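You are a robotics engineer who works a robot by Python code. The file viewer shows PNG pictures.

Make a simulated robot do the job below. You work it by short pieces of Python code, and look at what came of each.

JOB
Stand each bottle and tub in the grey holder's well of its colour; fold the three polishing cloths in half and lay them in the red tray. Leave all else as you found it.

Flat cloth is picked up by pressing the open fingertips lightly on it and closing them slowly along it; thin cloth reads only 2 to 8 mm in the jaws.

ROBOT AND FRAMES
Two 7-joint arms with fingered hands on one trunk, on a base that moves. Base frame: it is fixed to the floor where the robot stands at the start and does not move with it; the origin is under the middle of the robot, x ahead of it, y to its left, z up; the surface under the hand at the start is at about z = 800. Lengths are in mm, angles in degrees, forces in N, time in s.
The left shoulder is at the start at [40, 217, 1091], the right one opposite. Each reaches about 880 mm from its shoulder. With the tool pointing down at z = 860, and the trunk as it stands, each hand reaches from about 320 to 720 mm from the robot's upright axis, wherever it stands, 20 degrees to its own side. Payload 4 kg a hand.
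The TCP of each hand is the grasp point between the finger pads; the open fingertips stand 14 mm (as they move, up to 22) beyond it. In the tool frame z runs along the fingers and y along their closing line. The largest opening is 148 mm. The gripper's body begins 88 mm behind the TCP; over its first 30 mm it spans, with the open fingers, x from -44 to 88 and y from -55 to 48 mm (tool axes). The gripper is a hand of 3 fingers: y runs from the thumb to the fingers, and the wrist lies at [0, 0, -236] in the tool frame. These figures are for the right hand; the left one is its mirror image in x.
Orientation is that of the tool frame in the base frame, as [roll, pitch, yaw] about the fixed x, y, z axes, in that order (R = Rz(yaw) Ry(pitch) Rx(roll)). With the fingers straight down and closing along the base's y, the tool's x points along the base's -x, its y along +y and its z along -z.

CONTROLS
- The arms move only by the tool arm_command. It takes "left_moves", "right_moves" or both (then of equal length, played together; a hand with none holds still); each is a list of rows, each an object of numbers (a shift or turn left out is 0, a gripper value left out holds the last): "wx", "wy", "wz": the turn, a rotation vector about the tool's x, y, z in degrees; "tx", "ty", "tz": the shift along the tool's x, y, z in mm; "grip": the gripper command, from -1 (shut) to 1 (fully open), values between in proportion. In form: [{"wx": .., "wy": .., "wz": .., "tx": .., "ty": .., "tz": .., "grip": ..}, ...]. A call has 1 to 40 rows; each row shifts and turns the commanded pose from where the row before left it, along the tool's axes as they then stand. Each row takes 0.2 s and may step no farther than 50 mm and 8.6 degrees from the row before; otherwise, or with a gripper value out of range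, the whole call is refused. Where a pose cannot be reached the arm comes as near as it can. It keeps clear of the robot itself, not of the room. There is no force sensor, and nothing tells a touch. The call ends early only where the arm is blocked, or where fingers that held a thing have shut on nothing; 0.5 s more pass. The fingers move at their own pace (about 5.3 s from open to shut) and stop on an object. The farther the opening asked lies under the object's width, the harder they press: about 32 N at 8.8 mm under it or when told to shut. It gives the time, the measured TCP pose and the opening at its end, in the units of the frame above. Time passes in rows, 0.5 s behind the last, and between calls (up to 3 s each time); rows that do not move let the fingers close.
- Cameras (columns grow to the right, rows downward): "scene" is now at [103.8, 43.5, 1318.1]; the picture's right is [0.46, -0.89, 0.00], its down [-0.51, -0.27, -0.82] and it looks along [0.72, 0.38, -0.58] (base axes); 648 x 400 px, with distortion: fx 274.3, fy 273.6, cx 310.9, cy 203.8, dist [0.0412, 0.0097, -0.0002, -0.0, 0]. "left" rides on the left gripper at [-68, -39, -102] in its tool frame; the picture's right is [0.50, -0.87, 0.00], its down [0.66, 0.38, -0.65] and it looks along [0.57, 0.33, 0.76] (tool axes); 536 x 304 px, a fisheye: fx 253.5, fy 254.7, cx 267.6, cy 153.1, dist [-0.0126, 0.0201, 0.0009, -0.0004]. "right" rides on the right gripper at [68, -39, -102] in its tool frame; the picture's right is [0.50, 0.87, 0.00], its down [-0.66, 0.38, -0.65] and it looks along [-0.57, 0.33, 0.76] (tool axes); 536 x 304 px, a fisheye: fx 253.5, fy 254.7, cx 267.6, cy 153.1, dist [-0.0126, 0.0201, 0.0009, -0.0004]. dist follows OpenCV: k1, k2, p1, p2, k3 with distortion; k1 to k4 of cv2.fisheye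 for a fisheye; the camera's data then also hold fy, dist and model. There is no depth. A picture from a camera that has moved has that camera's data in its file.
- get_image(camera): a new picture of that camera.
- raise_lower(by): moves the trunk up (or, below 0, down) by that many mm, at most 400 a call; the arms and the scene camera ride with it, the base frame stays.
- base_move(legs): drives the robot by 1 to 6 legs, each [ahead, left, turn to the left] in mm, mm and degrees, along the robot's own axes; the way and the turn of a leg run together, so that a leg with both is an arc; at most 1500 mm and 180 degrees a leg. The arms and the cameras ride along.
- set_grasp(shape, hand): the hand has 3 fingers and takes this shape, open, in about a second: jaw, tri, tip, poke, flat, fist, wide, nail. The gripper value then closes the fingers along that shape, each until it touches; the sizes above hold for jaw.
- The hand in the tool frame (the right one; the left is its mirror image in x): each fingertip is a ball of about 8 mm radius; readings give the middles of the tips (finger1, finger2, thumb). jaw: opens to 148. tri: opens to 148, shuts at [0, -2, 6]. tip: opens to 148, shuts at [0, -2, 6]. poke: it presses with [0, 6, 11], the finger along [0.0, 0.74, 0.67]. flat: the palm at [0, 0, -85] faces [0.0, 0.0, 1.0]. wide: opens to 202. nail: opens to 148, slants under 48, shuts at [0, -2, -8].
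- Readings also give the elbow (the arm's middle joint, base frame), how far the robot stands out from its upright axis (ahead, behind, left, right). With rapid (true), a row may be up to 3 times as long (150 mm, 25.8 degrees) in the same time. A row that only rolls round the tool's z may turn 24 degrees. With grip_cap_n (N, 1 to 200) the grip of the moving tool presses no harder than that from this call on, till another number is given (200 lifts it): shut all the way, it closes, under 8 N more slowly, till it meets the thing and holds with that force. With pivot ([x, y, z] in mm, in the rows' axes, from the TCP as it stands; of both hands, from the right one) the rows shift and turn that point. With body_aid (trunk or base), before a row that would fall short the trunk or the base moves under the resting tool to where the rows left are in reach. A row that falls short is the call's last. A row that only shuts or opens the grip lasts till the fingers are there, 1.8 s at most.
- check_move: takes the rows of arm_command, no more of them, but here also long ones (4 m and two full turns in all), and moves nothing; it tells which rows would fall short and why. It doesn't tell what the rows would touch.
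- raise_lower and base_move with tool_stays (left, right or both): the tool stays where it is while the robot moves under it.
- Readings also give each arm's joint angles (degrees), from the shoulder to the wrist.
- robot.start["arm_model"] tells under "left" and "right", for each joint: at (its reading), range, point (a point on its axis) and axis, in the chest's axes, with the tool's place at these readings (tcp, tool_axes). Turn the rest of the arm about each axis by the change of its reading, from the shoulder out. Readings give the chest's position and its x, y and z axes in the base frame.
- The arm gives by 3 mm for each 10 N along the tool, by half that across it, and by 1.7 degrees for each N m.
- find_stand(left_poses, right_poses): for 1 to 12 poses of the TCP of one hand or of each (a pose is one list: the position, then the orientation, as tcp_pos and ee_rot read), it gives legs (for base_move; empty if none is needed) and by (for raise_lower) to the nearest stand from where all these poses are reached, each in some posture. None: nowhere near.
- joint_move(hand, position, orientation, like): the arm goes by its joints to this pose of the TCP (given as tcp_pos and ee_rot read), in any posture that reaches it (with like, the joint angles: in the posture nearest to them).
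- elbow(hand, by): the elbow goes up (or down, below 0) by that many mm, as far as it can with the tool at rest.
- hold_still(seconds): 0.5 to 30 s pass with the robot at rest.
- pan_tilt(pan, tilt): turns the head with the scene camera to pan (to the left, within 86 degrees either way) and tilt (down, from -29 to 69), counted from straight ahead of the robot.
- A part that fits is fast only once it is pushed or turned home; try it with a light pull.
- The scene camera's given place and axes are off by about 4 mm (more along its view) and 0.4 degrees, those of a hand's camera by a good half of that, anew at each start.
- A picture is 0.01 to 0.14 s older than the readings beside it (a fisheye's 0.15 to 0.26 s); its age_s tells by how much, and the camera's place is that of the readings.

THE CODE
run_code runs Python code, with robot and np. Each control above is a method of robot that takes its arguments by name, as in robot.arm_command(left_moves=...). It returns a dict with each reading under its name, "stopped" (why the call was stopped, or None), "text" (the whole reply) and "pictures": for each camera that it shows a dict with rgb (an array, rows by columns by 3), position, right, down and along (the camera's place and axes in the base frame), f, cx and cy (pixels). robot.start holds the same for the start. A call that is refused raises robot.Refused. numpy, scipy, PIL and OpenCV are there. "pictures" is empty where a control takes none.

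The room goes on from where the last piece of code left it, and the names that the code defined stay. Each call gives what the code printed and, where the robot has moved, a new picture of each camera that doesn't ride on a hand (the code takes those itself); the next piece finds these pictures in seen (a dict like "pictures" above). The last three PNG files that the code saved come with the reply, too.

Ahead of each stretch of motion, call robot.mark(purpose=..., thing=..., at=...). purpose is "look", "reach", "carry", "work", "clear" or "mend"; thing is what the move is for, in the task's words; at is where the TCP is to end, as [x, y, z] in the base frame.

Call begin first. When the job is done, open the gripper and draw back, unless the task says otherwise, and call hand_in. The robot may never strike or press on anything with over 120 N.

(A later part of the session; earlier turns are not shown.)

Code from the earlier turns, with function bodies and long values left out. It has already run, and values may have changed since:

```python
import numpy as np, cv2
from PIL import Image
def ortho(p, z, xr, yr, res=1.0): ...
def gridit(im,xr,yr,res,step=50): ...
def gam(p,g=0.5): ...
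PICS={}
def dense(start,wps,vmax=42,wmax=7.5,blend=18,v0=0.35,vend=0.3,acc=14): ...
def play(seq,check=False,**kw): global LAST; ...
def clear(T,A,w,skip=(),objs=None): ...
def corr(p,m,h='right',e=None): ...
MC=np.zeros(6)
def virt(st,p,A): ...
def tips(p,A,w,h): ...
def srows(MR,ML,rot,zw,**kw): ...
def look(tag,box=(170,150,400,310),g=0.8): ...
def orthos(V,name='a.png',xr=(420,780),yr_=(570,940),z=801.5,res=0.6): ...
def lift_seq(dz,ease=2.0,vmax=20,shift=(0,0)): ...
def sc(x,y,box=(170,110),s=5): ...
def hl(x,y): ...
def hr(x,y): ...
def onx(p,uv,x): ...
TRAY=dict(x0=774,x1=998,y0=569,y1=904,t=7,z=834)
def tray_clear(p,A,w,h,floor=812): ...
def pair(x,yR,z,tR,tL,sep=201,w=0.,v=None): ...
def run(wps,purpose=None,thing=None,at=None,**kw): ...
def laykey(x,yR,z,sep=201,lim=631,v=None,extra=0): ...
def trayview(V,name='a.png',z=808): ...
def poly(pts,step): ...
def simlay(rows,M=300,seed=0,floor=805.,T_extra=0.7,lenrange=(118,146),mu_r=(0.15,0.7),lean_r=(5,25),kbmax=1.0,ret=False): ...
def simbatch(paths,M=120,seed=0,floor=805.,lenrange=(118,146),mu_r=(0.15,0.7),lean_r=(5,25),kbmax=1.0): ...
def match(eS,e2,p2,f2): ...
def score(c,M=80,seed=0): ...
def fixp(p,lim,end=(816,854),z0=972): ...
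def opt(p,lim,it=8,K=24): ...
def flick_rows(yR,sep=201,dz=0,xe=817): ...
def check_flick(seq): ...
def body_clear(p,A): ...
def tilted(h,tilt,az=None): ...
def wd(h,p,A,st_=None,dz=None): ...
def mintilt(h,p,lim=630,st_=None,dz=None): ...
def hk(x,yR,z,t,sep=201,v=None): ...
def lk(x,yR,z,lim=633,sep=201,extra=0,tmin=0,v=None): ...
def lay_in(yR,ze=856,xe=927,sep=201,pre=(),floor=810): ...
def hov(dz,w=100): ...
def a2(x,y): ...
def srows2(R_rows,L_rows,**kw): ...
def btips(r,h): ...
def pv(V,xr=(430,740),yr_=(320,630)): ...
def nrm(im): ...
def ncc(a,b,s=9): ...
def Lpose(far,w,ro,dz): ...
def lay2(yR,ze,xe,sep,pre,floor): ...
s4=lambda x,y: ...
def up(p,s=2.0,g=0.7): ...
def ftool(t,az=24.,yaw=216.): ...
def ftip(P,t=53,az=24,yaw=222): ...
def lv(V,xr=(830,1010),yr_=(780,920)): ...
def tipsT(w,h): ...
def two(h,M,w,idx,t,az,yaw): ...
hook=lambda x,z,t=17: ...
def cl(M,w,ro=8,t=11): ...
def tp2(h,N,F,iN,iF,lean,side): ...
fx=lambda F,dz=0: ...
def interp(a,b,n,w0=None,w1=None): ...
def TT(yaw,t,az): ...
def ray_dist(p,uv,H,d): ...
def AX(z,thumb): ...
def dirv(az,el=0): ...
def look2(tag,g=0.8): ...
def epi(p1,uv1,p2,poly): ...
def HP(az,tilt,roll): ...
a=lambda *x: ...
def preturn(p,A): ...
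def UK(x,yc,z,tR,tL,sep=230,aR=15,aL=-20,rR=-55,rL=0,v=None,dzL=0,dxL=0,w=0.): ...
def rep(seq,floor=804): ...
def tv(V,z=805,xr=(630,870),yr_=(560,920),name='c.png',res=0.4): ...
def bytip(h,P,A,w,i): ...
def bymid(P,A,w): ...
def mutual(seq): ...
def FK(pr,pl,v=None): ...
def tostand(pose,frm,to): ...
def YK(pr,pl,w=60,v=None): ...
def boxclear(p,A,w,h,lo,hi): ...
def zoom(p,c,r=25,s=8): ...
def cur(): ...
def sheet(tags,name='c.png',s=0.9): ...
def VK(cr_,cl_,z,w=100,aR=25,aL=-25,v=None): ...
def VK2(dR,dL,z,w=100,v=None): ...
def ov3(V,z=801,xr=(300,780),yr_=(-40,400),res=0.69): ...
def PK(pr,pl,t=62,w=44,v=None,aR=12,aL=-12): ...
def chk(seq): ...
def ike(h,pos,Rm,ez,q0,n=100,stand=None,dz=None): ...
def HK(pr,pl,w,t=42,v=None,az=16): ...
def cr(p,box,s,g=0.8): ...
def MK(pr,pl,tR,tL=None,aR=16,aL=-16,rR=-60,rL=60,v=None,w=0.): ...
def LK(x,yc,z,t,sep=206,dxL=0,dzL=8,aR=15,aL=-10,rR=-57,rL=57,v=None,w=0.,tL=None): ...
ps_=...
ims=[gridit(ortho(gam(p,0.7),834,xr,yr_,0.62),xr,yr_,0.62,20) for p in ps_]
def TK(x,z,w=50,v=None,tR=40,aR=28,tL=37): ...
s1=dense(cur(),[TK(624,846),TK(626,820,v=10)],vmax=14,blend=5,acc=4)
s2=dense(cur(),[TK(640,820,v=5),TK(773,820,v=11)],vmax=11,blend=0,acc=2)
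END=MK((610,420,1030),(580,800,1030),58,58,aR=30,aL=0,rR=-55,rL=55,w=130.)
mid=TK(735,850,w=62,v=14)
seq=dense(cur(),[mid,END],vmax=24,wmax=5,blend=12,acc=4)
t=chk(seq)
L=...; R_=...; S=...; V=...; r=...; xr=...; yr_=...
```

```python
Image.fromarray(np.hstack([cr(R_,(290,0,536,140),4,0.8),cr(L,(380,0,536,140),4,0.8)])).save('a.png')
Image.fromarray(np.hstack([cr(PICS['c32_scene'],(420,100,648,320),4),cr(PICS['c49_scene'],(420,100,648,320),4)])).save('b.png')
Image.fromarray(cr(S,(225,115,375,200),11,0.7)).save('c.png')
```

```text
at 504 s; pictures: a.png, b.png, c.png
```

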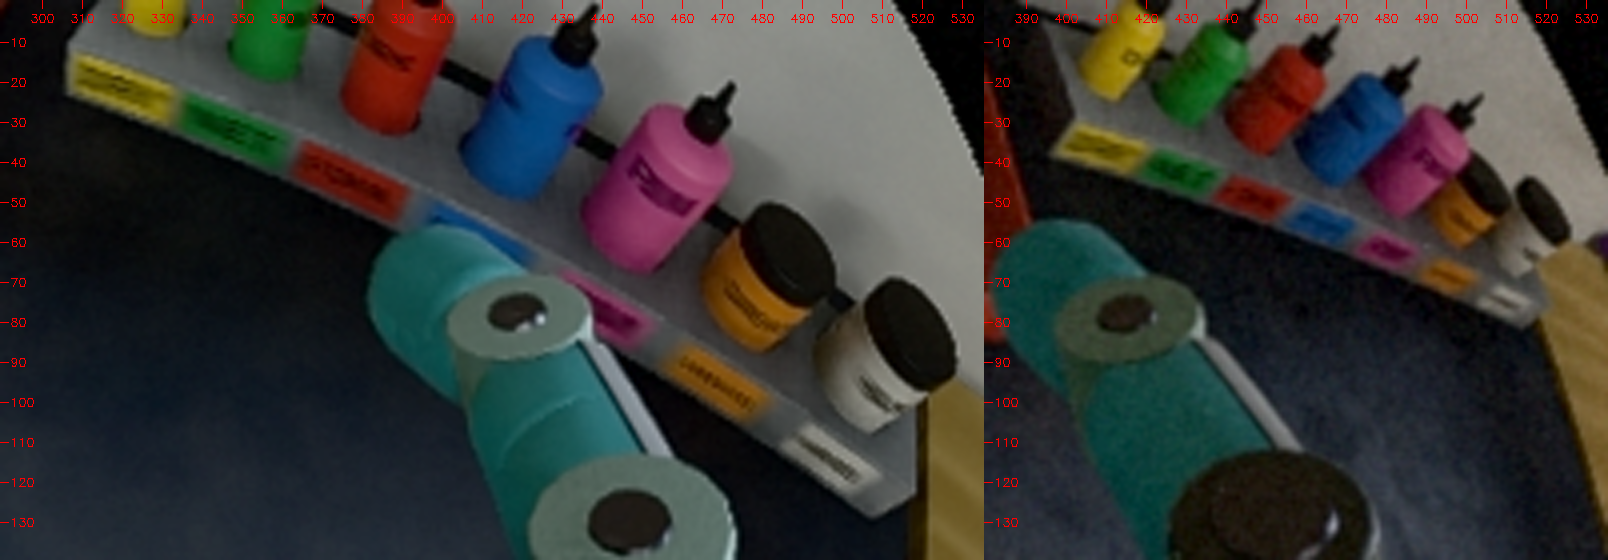

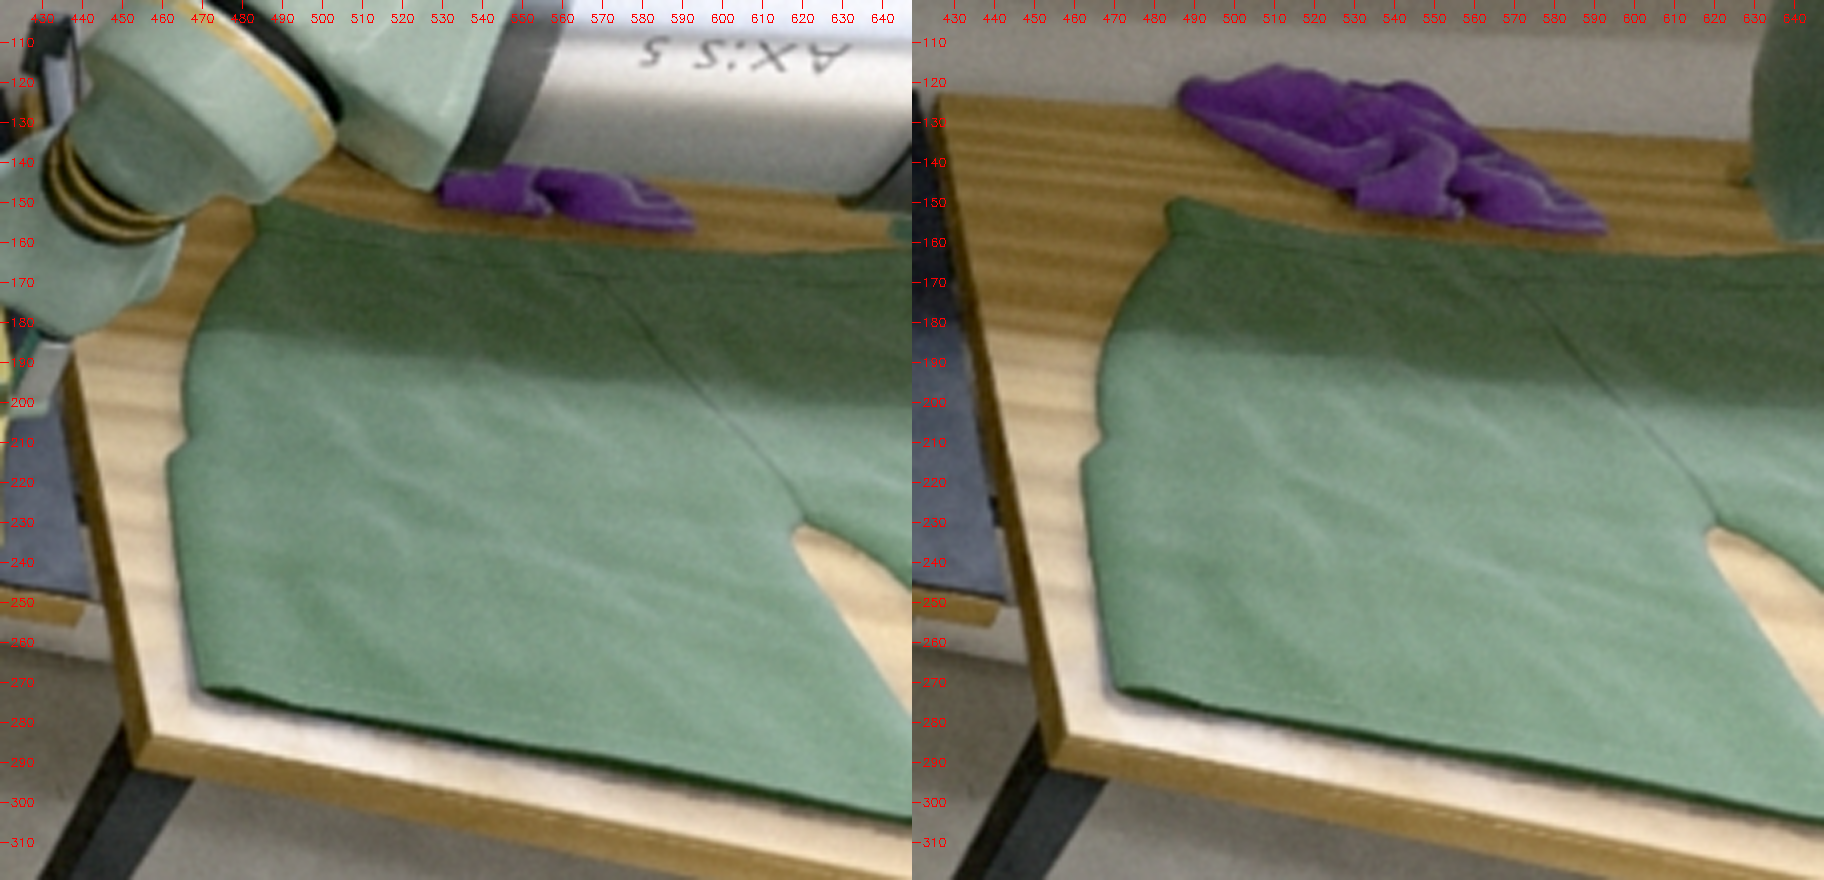

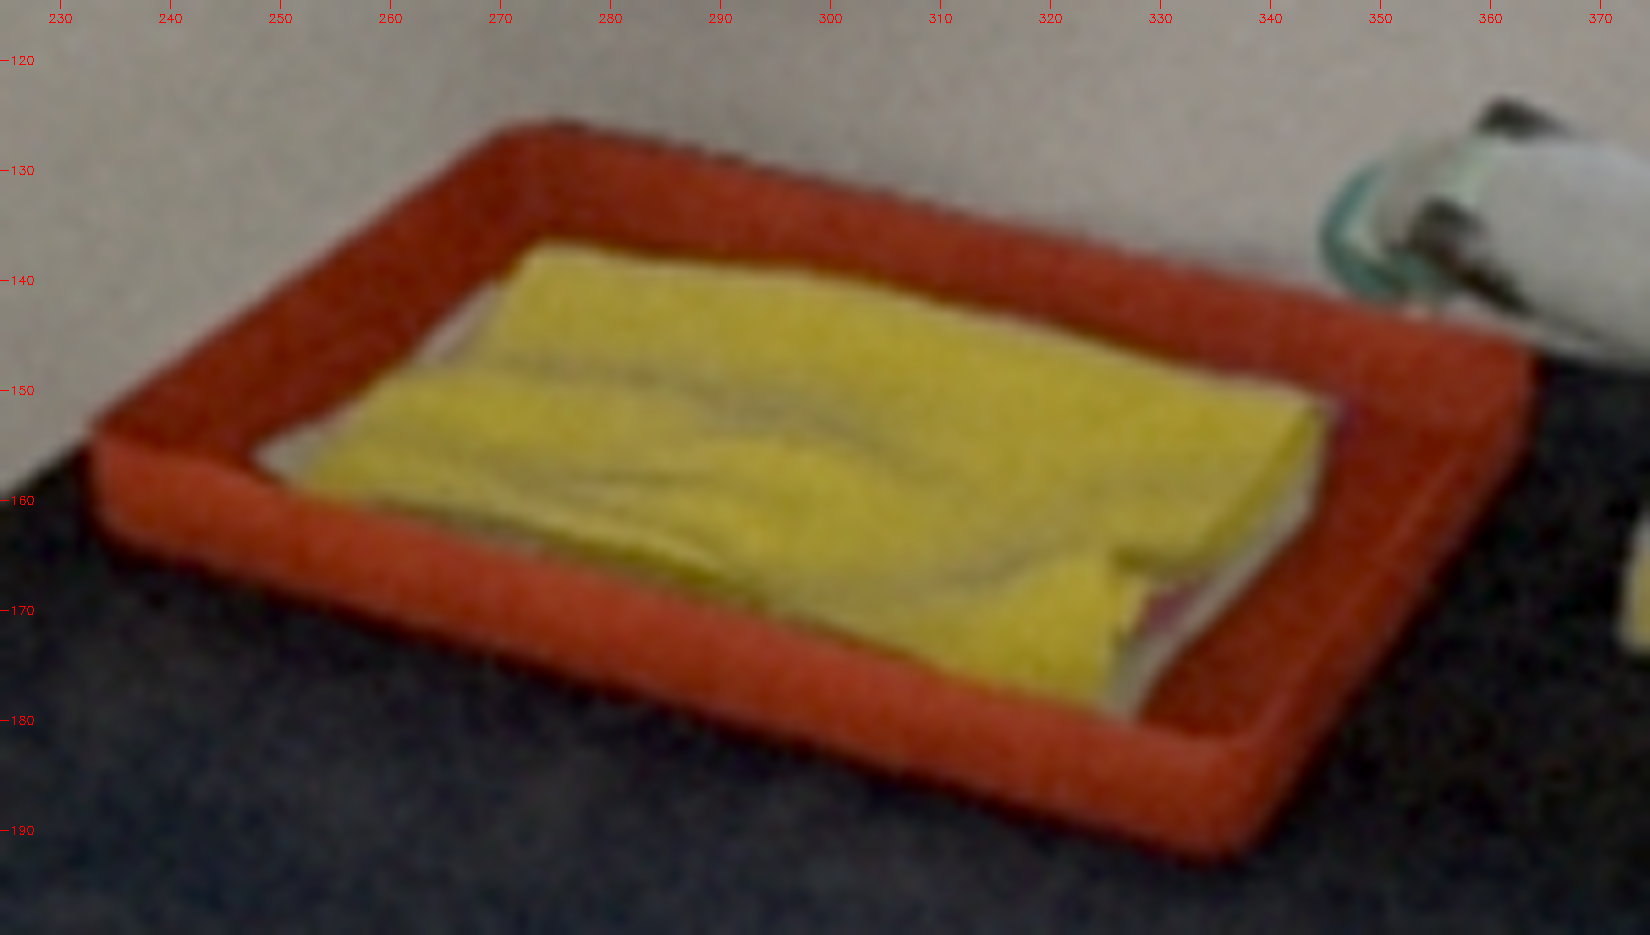

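Request:
hand_in()

```text
Handed in.
```

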